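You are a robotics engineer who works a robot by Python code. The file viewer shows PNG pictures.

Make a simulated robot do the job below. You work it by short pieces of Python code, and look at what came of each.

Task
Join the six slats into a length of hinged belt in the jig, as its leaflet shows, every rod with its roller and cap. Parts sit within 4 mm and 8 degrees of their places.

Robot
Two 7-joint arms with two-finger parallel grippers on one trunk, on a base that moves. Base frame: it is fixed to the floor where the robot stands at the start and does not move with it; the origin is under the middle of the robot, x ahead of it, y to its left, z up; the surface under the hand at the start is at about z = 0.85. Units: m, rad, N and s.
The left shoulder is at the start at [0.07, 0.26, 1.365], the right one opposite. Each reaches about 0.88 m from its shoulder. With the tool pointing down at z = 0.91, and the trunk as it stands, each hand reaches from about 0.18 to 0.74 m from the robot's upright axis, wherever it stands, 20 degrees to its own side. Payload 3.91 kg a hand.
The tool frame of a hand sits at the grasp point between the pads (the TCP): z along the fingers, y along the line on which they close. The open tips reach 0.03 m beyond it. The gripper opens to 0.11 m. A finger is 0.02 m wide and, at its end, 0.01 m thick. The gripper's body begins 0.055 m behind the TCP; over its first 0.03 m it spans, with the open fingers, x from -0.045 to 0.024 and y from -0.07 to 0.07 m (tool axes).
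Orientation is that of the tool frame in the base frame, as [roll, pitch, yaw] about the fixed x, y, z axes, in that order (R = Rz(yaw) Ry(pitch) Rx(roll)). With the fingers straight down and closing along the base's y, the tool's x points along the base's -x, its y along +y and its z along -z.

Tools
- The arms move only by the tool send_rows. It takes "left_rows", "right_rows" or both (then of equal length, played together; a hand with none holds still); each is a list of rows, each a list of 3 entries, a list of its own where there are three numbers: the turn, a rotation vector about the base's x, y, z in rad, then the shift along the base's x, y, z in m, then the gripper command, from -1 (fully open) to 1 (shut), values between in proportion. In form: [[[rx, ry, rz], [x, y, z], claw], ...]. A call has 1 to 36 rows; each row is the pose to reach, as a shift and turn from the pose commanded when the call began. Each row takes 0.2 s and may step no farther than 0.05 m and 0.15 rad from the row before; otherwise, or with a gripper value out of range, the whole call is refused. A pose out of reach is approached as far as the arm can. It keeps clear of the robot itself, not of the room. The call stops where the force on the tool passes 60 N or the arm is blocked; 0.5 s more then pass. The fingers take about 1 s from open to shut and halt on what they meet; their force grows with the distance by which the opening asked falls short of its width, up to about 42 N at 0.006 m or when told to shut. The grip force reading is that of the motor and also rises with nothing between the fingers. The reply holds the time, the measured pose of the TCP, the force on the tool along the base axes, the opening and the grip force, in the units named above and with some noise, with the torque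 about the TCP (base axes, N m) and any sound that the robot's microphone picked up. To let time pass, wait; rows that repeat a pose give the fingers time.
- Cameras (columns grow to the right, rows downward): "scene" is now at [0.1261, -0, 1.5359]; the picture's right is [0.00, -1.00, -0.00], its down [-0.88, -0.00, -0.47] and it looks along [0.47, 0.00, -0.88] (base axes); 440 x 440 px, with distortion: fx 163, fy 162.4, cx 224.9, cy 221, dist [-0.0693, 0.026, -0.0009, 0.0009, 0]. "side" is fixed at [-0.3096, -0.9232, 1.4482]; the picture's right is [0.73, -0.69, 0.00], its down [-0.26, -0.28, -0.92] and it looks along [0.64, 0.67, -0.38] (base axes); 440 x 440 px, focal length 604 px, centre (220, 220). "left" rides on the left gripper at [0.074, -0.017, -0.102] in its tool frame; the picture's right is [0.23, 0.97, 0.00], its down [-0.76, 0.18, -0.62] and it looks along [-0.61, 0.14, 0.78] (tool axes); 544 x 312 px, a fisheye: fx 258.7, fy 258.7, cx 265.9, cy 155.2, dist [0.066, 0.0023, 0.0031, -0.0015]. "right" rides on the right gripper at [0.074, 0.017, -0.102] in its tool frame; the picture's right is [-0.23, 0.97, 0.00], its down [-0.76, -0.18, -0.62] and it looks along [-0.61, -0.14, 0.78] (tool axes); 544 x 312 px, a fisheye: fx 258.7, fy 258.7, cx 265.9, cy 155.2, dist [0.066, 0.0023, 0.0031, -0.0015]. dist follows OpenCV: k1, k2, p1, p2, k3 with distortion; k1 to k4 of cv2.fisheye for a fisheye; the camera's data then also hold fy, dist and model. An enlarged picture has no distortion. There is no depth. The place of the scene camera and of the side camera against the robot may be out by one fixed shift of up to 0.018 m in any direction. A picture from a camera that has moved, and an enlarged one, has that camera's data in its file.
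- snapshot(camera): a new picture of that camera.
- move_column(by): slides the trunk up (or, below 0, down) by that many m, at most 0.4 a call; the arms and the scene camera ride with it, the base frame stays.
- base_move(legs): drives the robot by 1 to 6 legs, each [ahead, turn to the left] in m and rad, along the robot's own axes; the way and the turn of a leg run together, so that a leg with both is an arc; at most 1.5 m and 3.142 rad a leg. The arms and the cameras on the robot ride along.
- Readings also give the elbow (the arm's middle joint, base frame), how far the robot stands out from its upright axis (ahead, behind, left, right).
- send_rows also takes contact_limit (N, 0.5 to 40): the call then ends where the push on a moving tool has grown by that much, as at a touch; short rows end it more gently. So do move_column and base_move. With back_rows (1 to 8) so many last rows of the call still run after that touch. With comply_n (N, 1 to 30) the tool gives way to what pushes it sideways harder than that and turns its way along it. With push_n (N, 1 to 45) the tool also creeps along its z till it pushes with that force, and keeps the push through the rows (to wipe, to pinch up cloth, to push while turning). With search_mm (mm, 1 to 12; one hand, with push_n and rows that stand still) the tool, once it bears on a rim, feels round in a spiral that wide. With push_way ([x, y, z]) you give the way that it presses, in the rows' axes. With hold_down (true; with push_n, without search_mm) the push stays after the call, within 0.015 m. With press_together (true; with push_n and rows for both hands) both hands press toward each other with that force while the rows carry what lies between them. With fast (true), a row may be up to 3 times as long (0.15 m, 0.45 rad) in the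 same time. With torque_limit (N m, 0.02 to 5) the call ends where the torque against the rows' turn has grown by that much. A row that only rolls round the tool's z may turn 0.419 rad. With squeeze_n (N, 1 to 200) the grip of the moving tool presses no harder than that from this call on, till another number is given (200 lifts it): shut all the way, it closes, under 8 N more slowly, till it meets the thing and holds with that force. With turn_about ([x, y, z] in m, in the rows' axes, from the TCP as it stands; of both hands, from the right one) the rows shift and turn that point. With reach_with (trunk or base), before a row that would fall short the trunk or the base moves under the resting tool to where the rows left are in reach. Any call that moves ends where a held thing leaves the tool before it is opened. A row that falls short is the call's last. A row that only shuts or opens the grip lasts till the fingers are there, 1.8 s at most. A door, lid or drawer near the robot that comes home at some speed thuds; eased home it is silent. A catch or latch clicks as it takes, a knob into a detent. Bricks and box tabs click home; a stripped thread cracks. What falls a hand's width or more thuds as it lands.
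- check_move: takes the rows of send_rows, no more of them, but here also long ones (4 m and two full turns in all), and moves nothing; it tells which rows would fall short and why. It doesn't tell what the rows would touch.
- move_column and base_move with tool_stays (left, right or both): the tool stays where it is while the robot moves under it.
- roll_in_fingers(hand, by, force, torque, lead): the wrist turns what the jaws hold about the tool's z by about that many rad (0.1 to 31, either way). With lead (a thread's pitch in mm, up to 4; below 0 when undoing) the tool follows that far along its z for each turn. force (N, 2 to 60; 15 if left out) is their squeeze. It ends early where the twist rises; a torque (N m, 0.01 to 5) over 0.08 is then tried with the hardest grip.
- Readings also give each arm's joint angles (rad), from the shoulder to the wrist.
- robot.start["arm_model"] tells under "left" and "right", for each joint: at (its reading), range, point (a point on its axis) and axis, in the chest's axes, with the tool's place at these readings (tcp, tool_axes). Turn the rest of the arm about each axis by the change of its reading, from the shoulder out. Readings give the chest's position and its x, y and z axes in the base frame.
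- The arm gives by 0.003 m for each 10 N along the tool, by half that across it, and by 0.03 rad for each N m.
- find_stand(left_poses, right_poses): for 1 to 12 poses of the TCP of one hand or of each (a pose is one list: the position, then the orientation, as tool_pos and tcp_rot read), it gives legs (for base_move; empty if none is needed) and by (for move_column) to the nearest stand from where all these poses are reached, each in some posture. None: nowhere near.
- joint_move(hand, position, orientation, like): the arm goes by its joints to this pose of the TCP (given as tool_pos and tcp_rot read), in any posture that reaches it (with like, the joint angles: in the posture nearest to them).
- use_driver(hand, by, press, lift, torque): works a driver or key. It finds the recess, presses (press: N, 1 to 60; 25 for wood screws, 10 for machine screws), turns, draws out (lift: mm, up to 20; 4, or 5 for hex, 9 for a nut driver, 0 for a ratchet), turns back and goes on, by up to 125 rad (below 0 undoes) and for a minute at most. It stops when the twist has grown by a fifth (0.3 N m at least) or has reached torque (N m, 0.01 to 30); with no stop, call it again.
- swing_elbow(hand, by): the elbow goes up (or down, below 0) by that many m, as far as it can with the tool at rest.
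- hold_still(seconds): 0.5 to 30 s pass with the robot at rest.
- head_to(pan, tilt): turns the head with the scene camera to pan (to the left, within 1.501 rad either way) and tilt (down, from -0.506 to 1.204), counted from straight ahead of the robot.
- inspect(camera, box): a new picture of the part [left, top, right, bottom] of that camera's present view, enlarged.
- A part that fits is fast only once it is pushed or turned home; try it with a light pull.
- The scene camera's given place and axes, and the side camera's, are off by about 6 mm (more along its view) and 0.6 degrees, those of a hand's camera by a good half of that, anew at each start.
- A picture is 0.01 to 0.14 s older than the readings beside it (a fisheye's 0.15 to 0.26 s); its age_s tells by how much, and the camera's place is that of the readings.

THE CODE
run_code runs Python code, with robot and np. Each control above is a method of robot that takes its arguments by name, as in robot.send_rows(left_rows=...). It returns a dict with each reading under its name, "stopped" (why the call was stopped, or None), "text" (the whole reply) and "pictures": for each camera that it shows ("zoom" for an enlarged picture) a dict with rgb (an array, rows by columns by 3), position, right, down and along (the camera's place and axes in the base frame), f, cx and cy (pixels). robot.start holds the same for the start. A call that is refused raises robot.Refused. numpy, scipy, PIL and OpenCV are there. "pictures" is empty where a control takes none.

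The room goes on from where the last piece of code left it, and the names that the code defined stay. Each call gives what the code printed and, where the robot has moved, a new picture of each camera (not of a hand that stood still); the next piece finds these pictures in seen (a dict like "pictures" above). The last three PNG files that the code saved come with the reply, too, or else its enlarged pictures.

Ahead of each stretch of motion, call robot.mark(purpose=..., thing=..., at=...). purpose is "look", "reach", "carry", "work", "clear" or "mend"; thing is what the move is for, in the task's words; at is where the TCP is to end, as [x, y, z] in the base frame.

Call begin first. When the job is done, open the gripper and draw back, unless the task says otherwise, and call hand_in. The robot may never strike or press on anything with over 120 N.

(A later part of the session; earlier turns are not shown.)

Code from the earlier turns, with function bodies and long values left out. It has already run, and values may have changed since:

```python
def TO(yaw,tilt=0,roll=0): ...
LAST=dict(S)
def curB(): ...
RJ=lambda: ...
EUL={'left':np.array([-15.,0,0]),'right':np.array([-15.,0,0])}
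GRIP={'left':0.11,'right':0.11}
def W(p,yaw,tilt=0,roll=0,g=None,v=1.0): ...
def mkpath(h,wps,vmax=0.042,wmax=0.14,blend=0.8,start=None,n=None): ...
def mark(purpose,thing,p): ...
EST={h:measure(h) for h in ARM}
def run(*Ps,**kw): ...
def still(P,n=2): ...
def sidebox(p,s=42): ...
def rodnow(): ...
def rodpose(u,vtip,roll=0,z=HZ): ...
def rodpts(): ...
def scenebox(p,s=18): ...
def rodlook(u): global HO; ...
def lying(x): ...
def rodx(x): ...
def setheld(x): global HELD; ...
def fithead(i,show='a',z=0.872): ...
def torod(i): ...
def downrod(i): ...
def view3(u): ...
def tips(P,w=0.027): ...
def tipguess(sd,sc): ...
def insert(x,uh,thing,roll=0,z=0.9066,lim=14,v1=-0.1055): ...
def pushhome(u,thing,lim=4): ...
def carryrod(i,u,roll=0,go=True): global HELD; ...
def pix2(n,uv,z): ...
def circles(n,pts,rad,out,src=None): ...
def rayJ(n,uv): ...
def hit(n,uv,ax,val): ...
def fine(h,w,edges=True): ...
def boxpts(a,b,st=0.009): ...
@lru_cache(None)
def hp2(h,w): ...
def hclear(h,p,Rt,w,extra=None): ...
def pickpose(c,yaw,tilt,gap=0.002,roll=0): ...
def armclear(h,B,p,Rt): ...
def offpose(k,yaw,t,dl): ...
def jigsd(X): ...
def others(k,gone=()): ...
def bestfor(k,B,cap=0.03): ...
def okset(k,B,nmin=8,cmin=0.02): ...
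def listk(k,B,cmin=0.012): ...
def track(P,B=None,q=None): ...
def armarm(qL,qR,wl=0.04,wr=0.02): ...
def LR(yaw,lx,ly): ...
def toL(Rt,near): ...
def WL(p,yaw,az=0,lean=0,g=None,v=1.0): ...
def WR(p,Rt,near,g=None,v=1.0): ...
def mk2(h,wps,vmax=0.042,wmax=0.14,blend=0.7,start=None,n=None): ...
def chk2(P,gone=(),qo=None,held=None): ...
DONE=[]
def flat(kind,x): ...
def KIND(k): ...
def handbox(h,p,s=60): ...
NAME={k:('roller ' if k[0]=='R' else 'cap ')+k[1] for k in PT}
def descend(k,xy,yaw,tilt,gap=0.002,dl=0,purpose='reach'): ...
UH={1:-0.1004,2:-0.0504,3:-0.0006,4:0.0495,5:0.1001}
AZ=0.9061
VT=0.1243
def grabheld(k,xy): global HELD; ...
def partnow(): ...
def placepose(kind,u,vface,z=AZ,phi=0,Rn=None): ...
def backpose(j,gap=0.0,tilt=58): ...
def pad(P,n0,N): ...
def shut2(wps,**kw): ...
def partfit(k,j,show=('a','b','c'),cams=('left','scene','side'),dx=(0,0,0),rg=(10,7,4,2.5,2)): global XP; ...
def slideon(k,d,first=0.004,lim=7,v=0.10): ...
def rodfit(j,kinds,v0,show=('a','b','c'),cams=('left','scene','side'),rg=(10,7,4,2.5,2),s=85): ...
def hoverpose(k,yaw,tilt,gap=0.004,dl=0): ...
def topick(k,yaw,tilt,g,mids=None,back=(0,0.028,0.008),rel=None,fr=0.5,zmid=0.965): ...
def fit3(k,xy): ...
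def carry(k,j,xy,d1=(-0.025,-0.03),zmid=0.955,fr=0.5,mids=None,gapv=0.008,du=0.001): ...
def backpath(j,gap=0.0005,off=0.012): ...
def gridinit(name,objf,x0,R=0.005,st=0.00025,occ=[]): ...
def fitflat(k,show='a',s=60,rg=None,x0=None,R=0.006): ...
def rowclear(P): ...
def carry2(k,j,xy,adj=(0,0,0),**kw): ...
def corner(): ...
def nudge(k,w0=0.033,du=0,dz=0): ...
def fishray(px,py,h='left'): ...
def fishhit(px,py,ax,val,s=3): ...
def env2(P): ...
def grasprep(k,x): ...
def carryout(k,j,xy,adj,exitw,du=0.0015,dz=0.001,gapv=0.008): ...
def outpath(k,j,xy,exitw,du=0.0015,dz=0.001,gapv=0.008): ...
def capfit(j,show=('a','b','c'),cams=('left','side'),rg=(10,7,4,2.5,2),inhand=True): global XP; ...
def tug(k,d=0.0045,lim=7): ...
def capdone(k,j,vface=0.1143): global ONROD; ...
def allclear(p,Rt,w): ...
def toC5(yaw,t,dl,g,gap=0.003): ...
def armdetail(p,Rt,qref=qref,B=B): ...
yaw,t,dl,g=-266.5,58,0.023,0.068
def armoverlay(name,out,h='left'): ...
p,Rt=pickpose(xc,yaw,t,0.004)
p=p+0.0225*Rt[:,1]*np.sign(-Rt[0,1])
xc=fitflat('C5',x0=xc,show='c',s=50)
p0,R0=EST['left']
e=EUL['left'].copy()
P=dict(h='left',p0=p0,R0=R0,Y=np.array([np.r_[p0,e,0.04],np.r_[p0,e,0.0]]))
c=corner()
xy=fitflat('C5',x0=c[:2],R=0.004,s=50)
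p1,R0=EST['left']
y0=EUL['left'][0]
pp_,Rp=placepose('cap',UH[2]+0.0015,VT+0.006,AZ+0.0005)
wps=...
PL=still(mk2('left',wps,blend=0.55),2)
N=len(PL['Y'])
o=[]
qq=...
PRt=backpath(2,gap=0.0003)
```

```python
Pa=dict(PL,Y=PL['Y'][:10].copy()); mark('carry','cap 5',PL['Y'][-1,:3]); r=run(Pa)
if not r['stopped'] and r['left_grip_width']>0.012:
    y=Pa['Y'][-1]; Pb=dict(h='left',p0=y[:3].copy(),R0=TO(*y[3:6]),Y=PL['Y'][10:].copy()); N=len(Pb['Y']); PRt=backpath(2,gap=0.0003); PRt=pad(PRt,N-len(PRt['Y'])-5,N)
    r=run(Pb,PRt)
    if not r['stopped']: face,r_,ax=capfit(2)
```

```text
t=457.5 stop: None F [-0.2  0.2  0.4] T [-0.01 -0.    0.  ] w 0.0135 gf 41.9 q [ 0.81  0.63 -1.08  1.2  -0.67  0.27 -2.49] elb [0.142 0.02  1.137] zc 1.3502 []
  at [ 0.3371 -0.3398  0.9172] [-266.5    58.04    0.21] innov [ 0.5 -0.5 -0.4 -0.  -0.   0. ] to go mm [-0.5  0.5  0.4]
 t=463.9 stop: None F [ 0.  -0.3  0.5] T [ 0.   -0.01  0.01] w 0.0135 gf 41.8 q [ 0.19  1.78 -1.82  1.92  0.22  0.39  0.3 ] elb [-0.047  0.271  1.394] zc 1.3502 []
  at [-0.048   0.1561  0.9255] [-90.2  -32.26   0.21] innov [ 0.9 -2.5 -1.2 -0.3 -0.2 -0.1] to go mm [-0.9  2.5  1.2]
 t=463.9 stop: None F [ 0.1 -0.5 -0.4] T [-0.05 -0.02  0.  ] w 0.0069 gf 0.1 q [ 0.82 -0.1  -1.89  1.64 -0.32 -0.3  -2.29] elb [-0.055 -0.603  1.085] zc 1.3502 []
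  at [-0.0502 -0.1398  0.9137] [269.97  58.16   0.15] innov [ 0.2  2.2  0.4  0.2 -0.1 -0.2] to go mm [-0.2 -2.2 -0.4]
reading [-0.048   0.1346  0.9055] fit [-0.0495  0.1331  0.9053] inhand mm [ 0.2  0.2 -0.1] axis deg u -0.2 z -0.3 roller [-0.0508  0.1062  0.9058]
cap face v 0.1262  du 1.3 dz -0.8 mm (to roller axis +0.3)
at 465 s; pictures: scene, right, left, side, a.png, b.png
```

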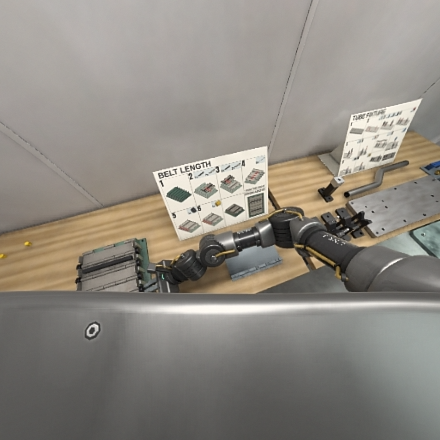

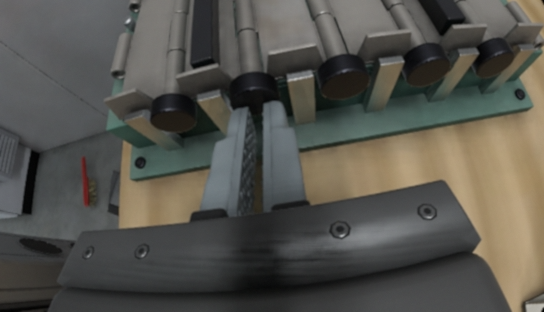

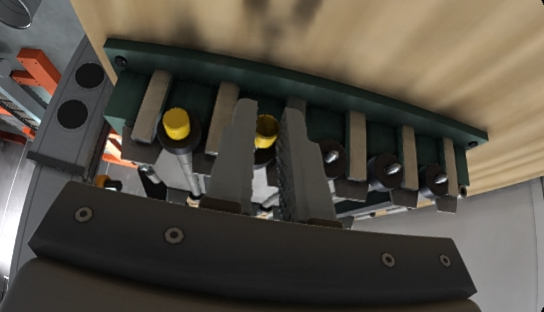

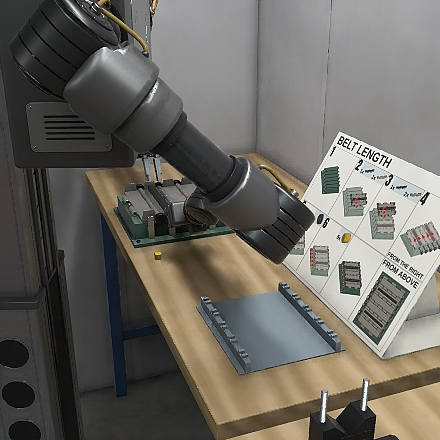

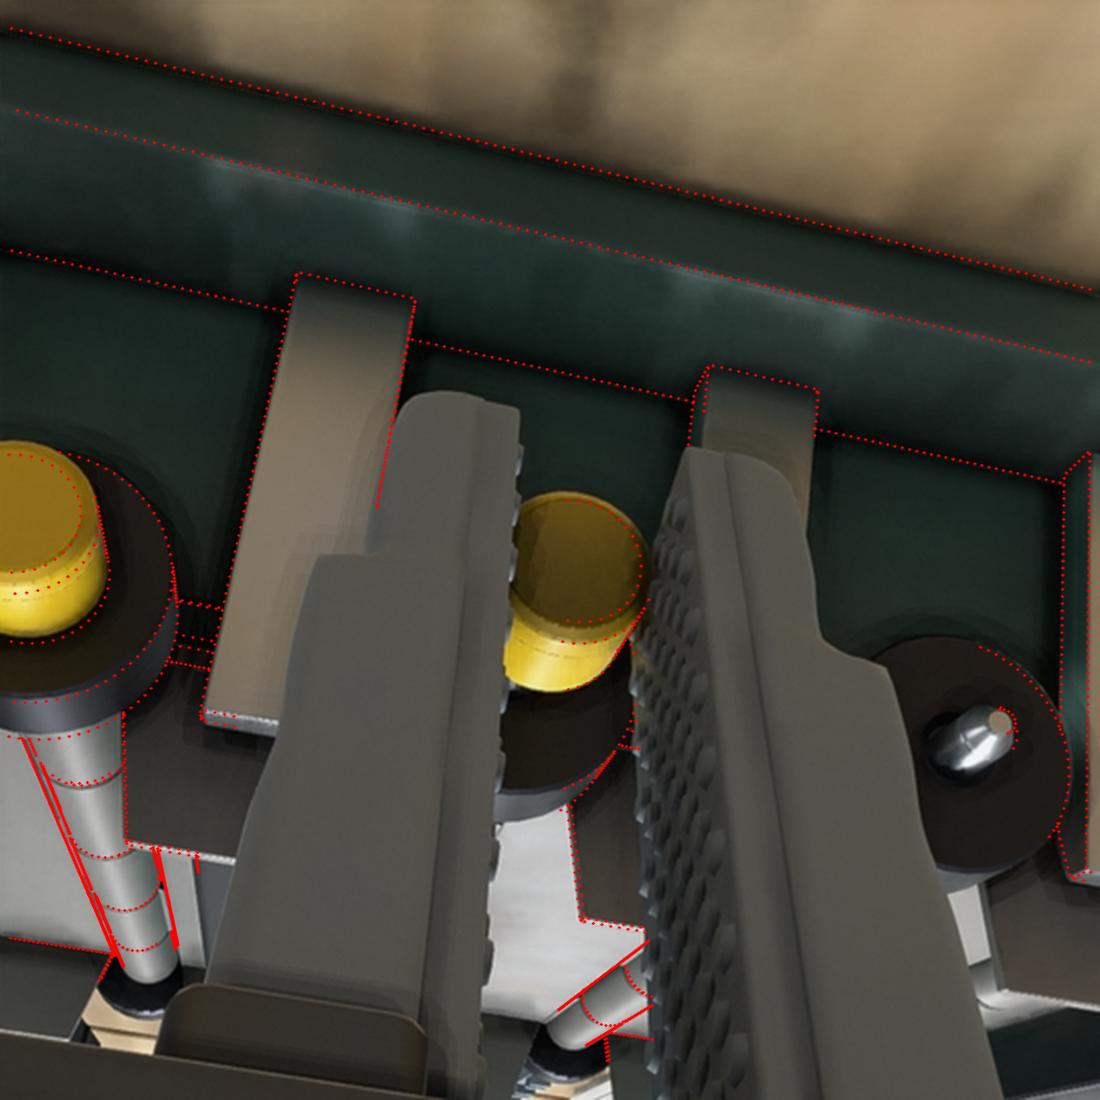

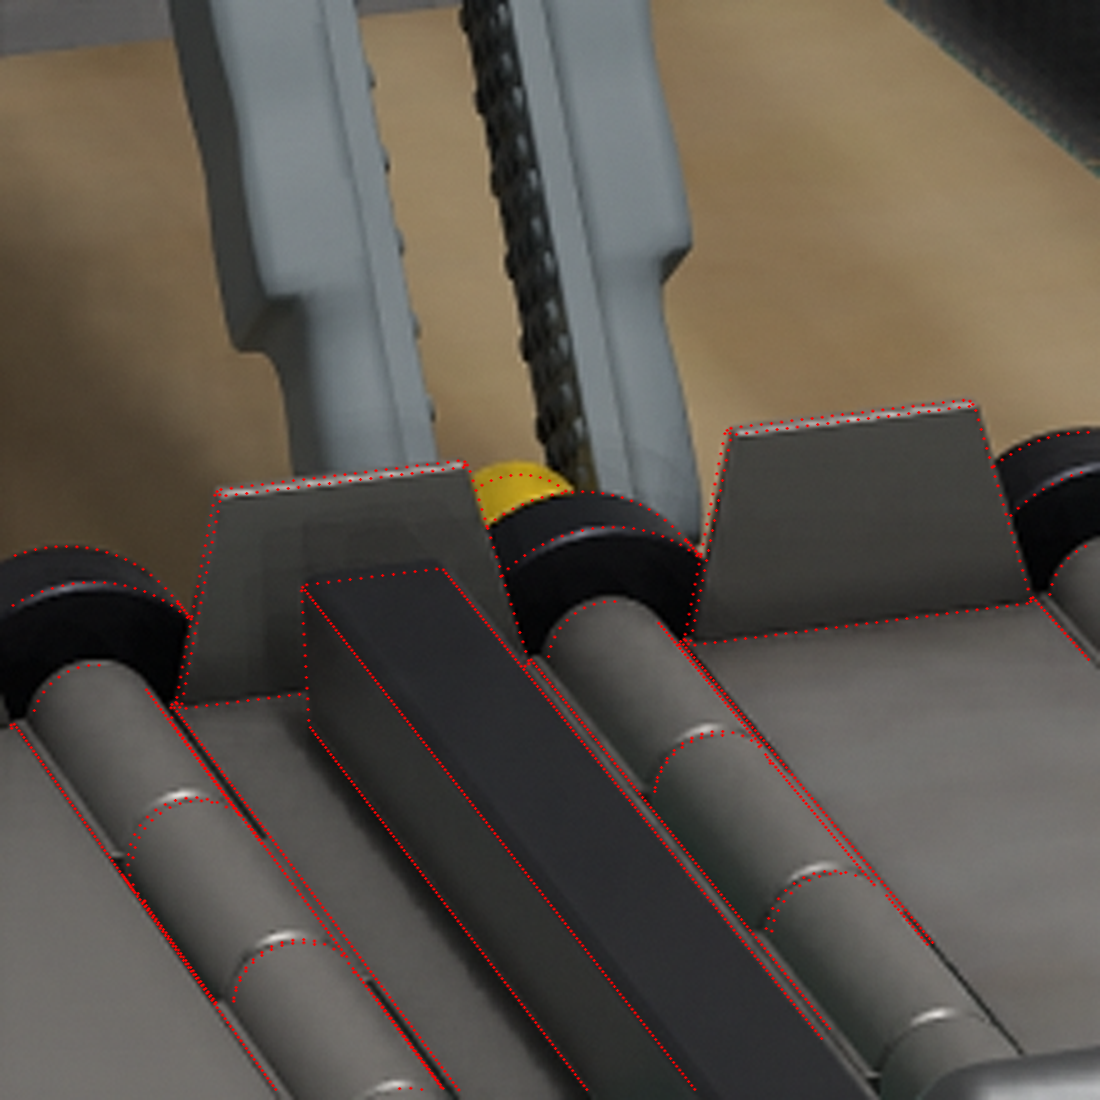

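```python
r=slideon('C5',[-0.0011,-0.0155,0.0003],first=0.0008,lim=6,v=0.08); print([l for l in r['text'].split('\n') if 'force' in l or 'heard' in l]); face,r_,ax=capfit(2)
```

```text
t=467.4 stop: None F [1.2 3.1 0.4] T [ 0.05 -0.04  0.06] w 0.0135 gf 42.7 q [ 0.19  1.78 -1.81  1.97  0.2   0.34  0.3 ] elb [-0.047  0.271  1.394] zc 1.3502 ['heard: snap']
  at [-0.0501  0.1439  0.9274] [-90.2  -32.03   0.26] innov [-0.9  3.4  1.6  0.2 -0.   0. ] to go mm [ 0.9 -3.4 -1.6]
['left_contact_force: [2.3, 2.4, 0.4]', 'left_mean force: [1.49, 2.67, 0.36]', 'left_finger_force: 42.7', 'right_contact_force: [-0.8, -2.4, 0.2]', 'right_mean force: [-0.92, -1.74, 0.47]', 'right_finger_force: 0.0', 'heard: snap']
reading [-0.05    0.1225  0.9073] fit [-0.0504  0.1203  0.9053] inhand mm [ 0.3  0.2 -0.1] axis deg u -0.3 z -0.0 roller [-0.0509  0.1065  0.9057]
cap face v 0.1134  du 0.5 dz -0.7 mm (to roller axis +0.3)
at 468 s; pictures: scene, left, side, a.png, b.png
```

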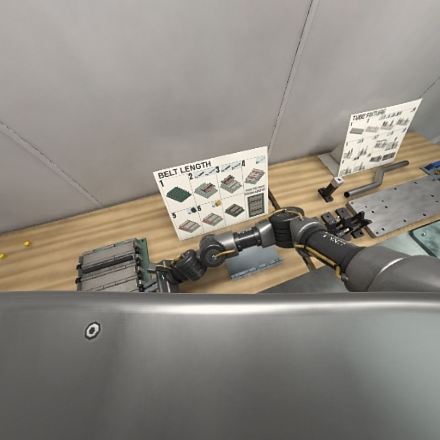

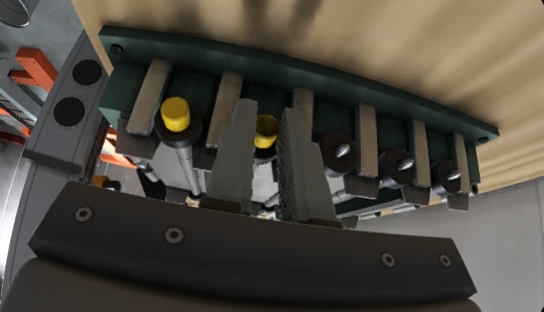

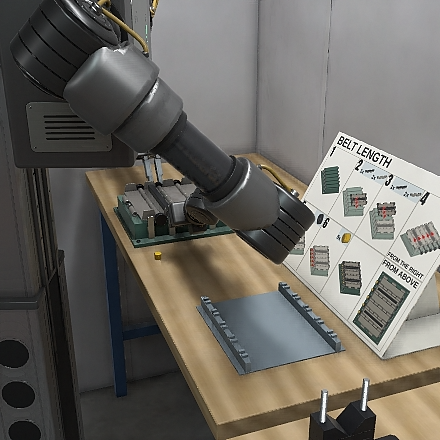

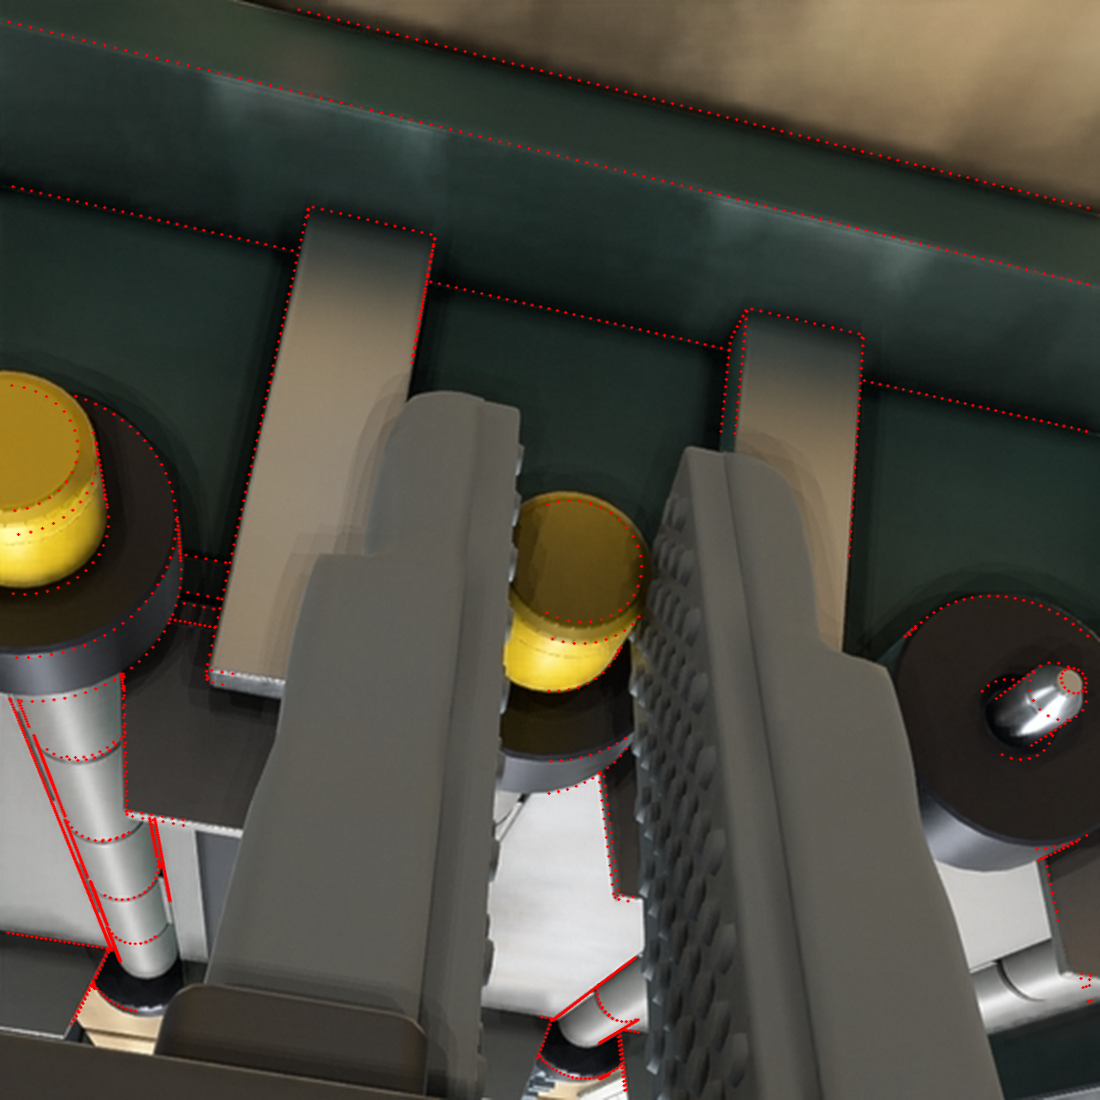

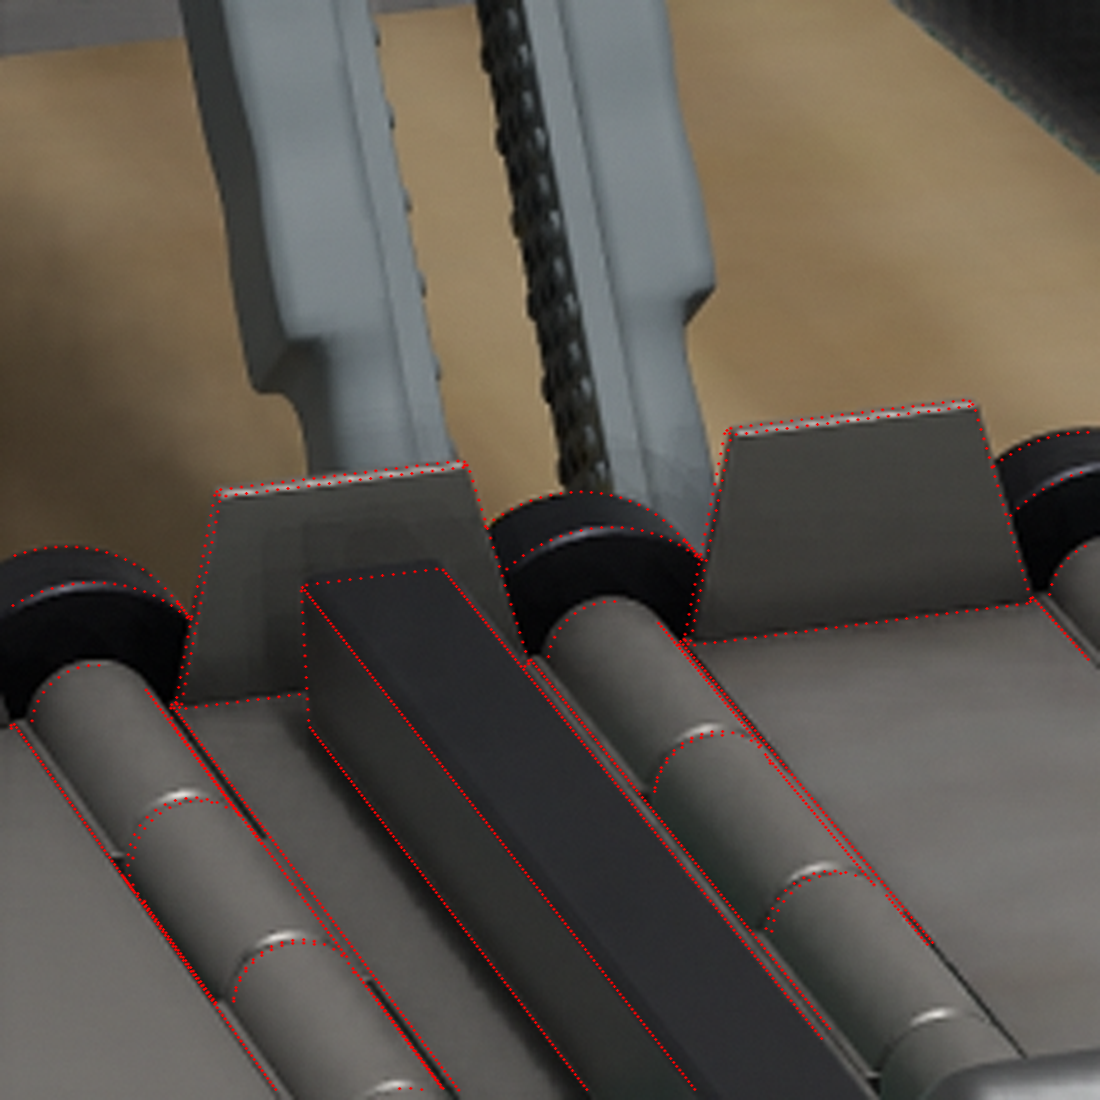

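```python
r=tug('C5',d=0.0035); Fv=(RJ().T@np.array(r['left_mean force']))[1] if 'left_mean force' in r else -9
DONE.append('C5'); capdone('C5',2,0.1148)
P=topick('C3',-180,45,0.026,rel=0.022,zmid=0.965); q=chk2(P,gone=DONE+['C3']); rowclear(P)
if Fv<-0.9:
    mark('reach','cap 3',P['Y'][-1,:3]); r=run(P); xy=fitflat('C3',R=0.006,s=45)
```

```text
t=470.2 stop: None F [-0.2 -2.9  0.7] T [-0.05  0.03  0.06] w 0.0135 gf 42.1 q [ 0.19  1.78 -1.81  1.96  0.21  0.35  0.3 ] elb [-0.046  0.27   1.395] zc 1.3502 []
  at [-0.05    0.1434  0.926 ] [-90.08 -32.31   0.44] innov [ 0.1 -4.  -1.4 -0.3 -0.1  0.2] to go mm [-0.1  4.   1.4]
F left [ 0.6811 -2.4369  0.28  ] F right [-0.8148 -0.1268 -0.4   ]
left rows 22 nmin 12 17 hand 5.6 jig 0 arm 75 wallL 14 arms 259 j7 -1.08..0.30 | every row is in reach
['103 table', '104 table', '108 table', '112 table', '114 table', '115 table', '118 table', '121 table', '125 table', '124 wallL', '118 wallL', '113 wallL', '109 wallL', '107 wallL', '103 table', '98 table', '89 table', '80 table', '74 table', '72 table', '72 table', '72 table']
 t=475.8 stop: None F [ 0.2 -0.4 -0.2] T [ 0.    0.02 -0.01] w 0.0251 gf 0.0 q [ 0.24  1.49 -1.47  1.06  0.42  0.15 -1.16] elb [-0.013  0.26   1.288] zc 1.3502 []
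  at [0.282  0.3695 0.9185] [-179.87   45.38   -0.44] innov [ 0.8  2.1  0.4  0.3 -0.4  0.4] to go mm [-0.8 -2.1 -0.4]
fit [0.3071 0.3681] sd [0. 0.] n 148 rms 0.23
C3 hand cam [0.3071 0.3681] before [0.3057 0.3673]
at 476 s; pictures: scene, left, side, a.png
```

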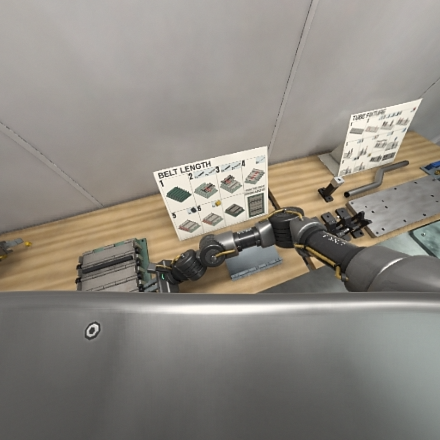

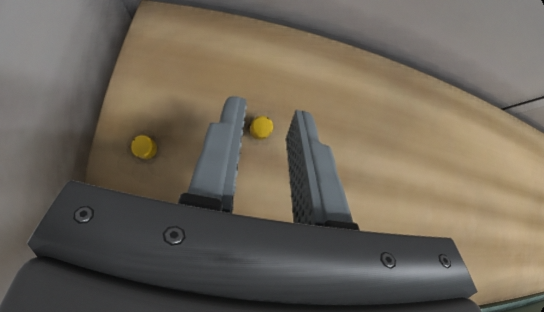

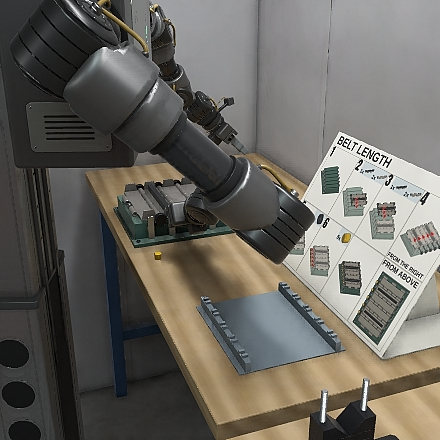

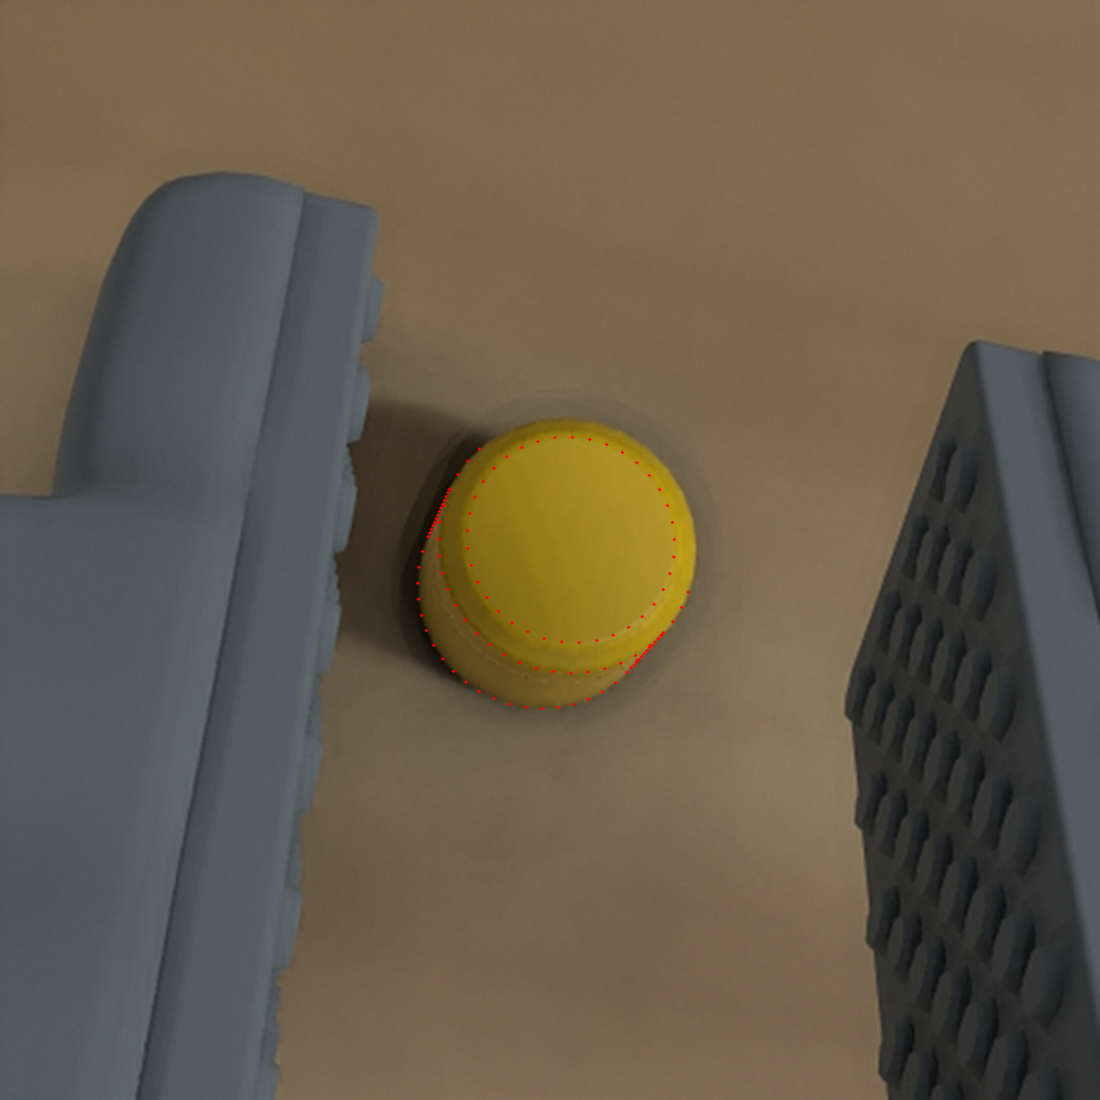

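```python
xy=descend('C3',xy,-180,45,gap=0.003); x3=fit3('C3',xy)
PL=carry2('C3',3,xy,d1=(-0.022,-0.035),gapv=0.008,du=0.001); PRt=backpath(3,gap=0.0008); N=len(PL['Y']); PRt=pad(PRt,N-len(PRt['Y'])-4,N)
q=chk2(PL,gone=DONE+['C3']); q2=chk2(PRt,gone=DONE+['C3'])
```

```text
t=479.4 stop: None F [-0.7  0.3  0.5] T [-0.03 -0.03  0.02] w 0.0251 gf 0.2 q [ 0.24  1.35 -1.45  0.86  0.41  0.23 -1.15] elb [-0.005  0.244  1.243] zc 1.3502 []
  at [0.2929 0.3688 0.8804] [-179.98   45.15    0.32] innov [-0.3  0.7 -1.1 -0.2 -0.1 -0.2] to go mm [ 0.3 -0.7  1.1]
fit [0.3069 0.3673] sd [0. 0.] n 146 rms 0.33
C3 hand cam [0.3069 0.3673] before [0.3057 0.3673]
corner-axis mm: along 0.0 across -1.3 height 1.9
fit [0.3067 0.3674 0.0006] sd [0.0001 0.0001 0.0005] n 146 rms 0.36
3d fit [0.3067 0.3674 0.0006] corner over bench mm 1.4
held [-0.0068  0.      0.0265] [ 0.7089  0.     -0.7053]
left rows 29 nmin 10 8 hand 21.2 jig 26 arm 78 wallL 2 arms 259 j7 -1.17..0.53 | every row is in reach
right rows 29 nmin 23 0 hand -4.1 jig 0 arm 62 table 18 arms 258 j7 -2.27..-2.21 | every row is in reach
at 483 s; pictures: scene, left, side, a.png
```

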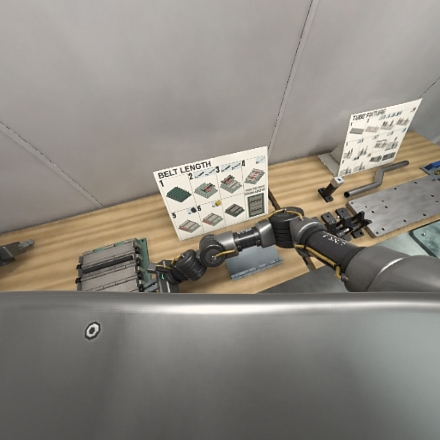

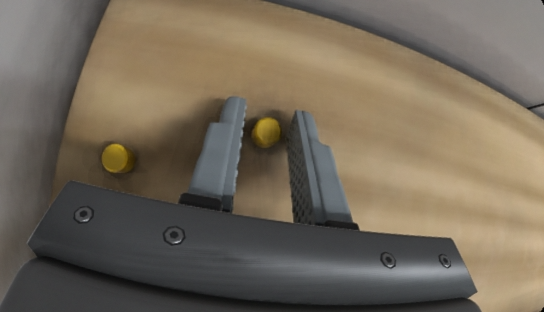

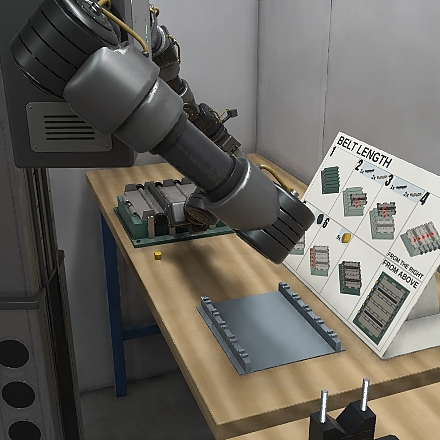

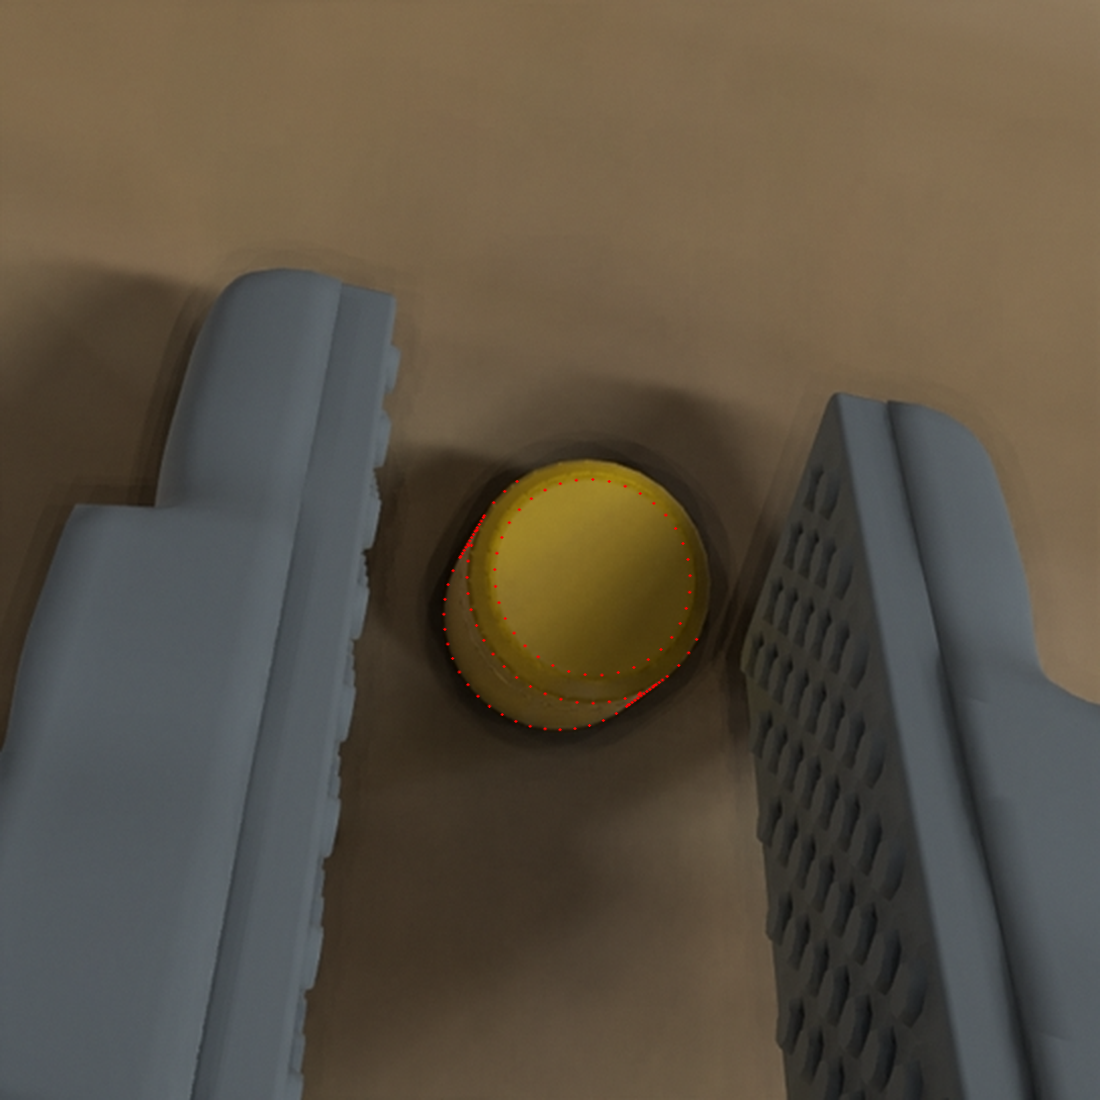

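```python
mark('carry','cap 3',PL['Y'][-1,:3]); r=run(PL,PRt)
if not r['stopped']: face,r_,ax=capfit(3)
```

```text
t=489.9 stop: None F [-0.2 -0.2 -0.4] T [0.02 0.02 0.  ] w 0.0136 gf 42.2 q [ 0.26  1.69 -1.8   1.68  0.26  0.75  0.42] elb [-0.039  0.268  1.361] zc 1.35 []
  at [0.     0.162  0.9203] [-90.43 -45.03  -0.09] innov [-0.4 -0.7  0.2 -0.2  0.1 -0.5] to go mm [ 0.4  0.7 -0.2]
 t=489.9 stop: None F [-0.9 -0.3 -0.2] T [-0.01 -0.01  0.  ] w 0.0069 gf 0.1 q [ 0.88 -0.14 -1.85  1.51 -0.37 -0.17 -2.26] elb [-0.038 -0.594  1.106] zc 1.35 []
  at [-0.0021 -0.1436  0.9121] [270.26  57.64  -0.21] innov [-1.5 -1.  -1.2 -0.4  0.1  0.4] to go mm [1.5 1.  1.2]
reading [-0.0002  0.1385  0.9064] fit [-0.0006  0.1378  0.9073] inhand mm [0.3 0.2 0.4] axis deg u -0.1 z -0.0 roller [-0.0005  0.1066  0.9054]
cap face v 0.1309  du -0.1 dz 1.6 mm (to roller axis +0.3)
at 490 s; pictures: scene, right, left, side, a.png, b.png
```

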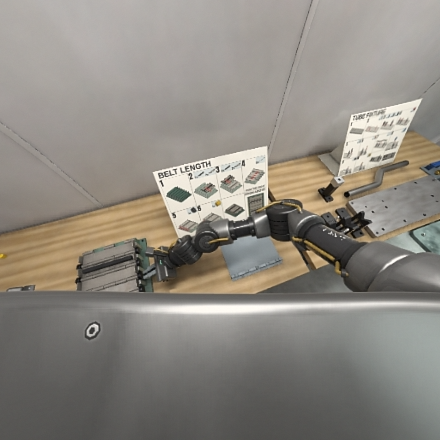

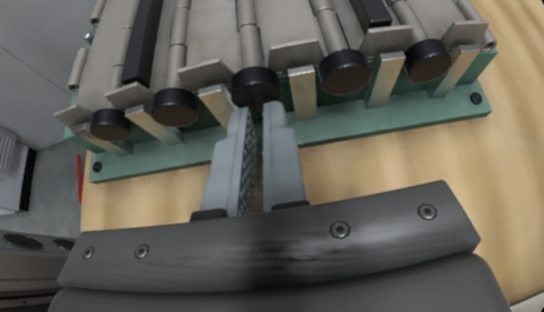

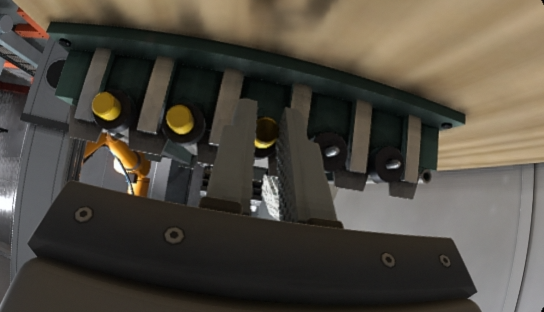

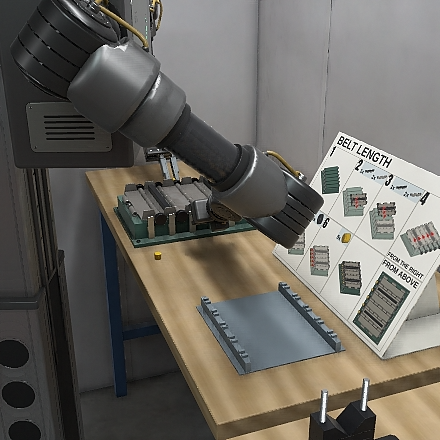

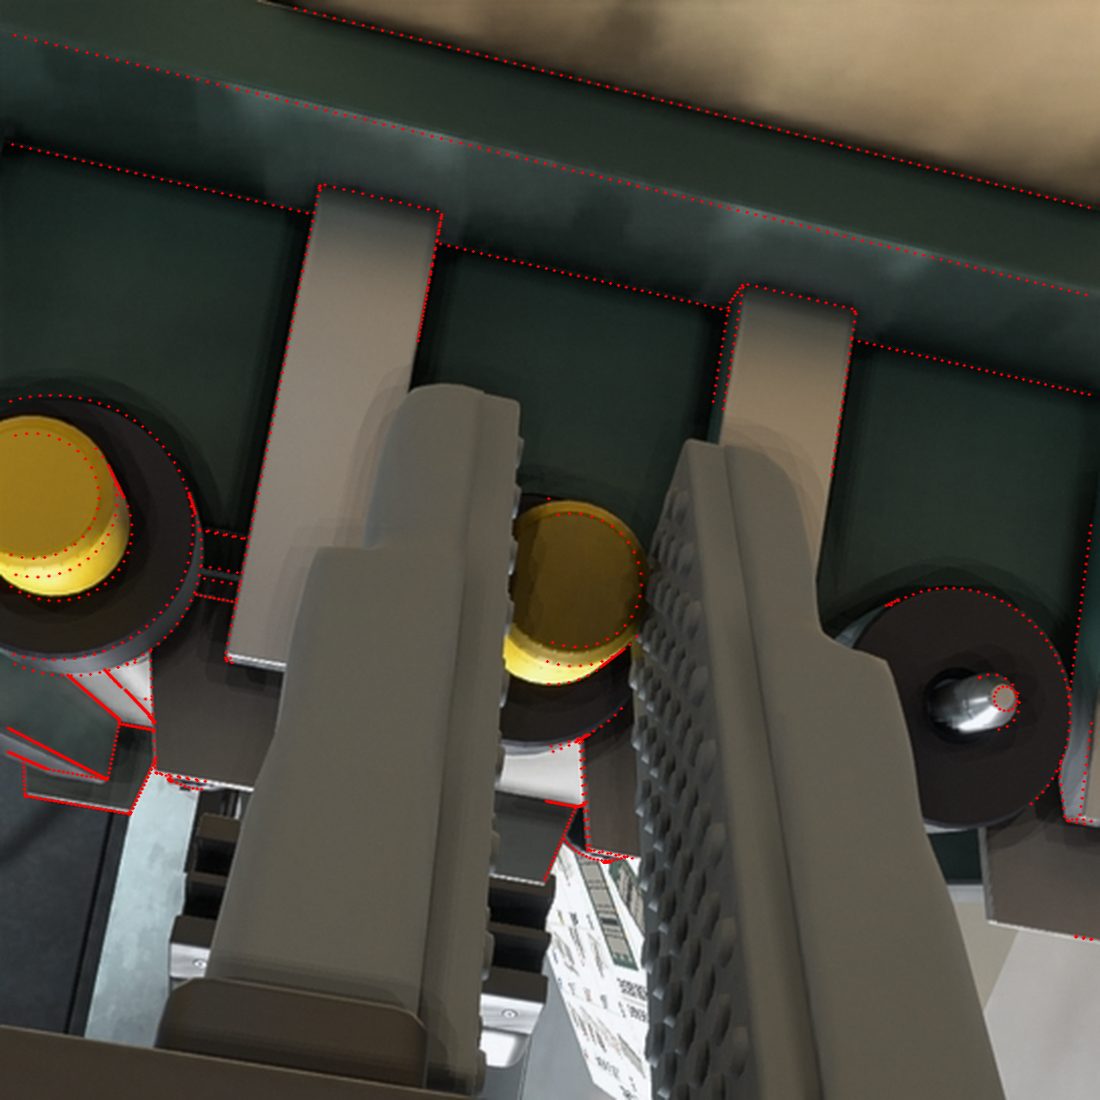

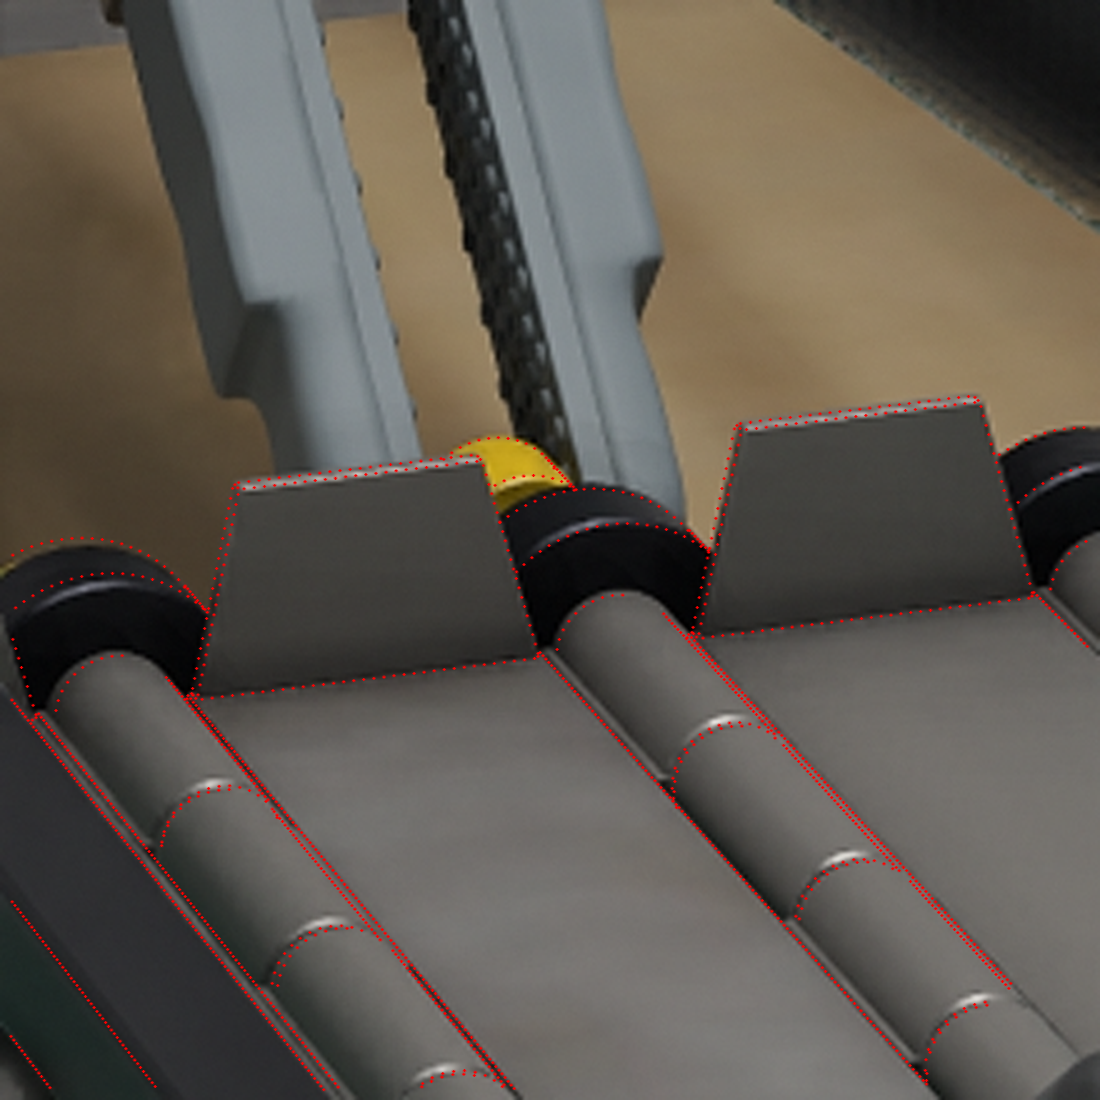

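```python
def capon(k,d,dr,first=0.002,lim=7):
    p0,R0=EST['left']; e=EUL['left'].copy(); d=np.array(d,float); p1=p0+[d[0],-first,d[2]]; p2=p0+d
    P=still(mkpath('left',[W(p1,*e,v=0.06),W(p2,*e,v=0.08)],blend=0.3),2); Ps=[P]
    if np.linalg.norm(dr)>0.0007:
        pr,Rr=EST['right']; Ps.append(dict(h='right',p0=pr,R0=Rr,Y=np.array([np.r_[pr+np.array(dr)*min(1,(i+1)/2),EUL['right'],GRIP['right']] for i in range(len(P['Y']))])))
    mark('work',NAME[k],p2); r=run(*Ps,contact_limit=lim); print([l for l in r['text'].split('\n') if 'mean force' in l or 'heard' in l]); return r
r=capon('C3',[0.0001,-0.0185,-0.0014],[0.0008,0.002,0.0005]); face,r_,ax=capfit(3)
```

```text
t=491.9 stop: None F [-0.1  1.8  0.4] T [ 0.04 -0.    0.01] w 0.0136 gf 42.4 q [ 0.27  1.69 -1.78  1.73  0.22  0.69  0.41] elb [-0.04   0.275  1.361] zc 1.35 []
  at [0.0005 0.1453 0.9197] [-90.43 -44.86   0.03] innov [ 0.3  1.8  0.8  0.2 -0.1  0.1] to go mm [-0.3 -1.8 -0.8]
 t=491.9 stop: None F [-0.7 -2.4  0.3] T [-0.01 -0.01 -0.01] w 0.0069 gf 0.1 q [ 0.88 -0.14 -1.85  1.5  -0.38 -0.17 -2.26] elb [-0.039 -0.596  1.106] zc 1.35 []
  at [-0.0007 -0.1431  0.9126] [270.26  57.64  -0.21] innov [ 0.6 -1.5  0.  -0.   0.  -0. ] to go mm [-0.6  1.5  0. ]
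['left_mean force: [1.13, 2.21, 0.04]', 'right_mean force: [-1.1, -1.98, 0.42]']
reading [0.0003 0.1218 0.9057] fit [-0.0007  0.1194  0.9059] inhand mm [0.2 0.1 0.4] axis deg u 0.0 z 0.2 roller [-0.0006  0.1049  0.9056]
cap face v 0.1125  du -0.0 dz 0.0 mm (to roller axis +0.3)
at 493 s; pictures: scene, left, side, a.png, b.png
```

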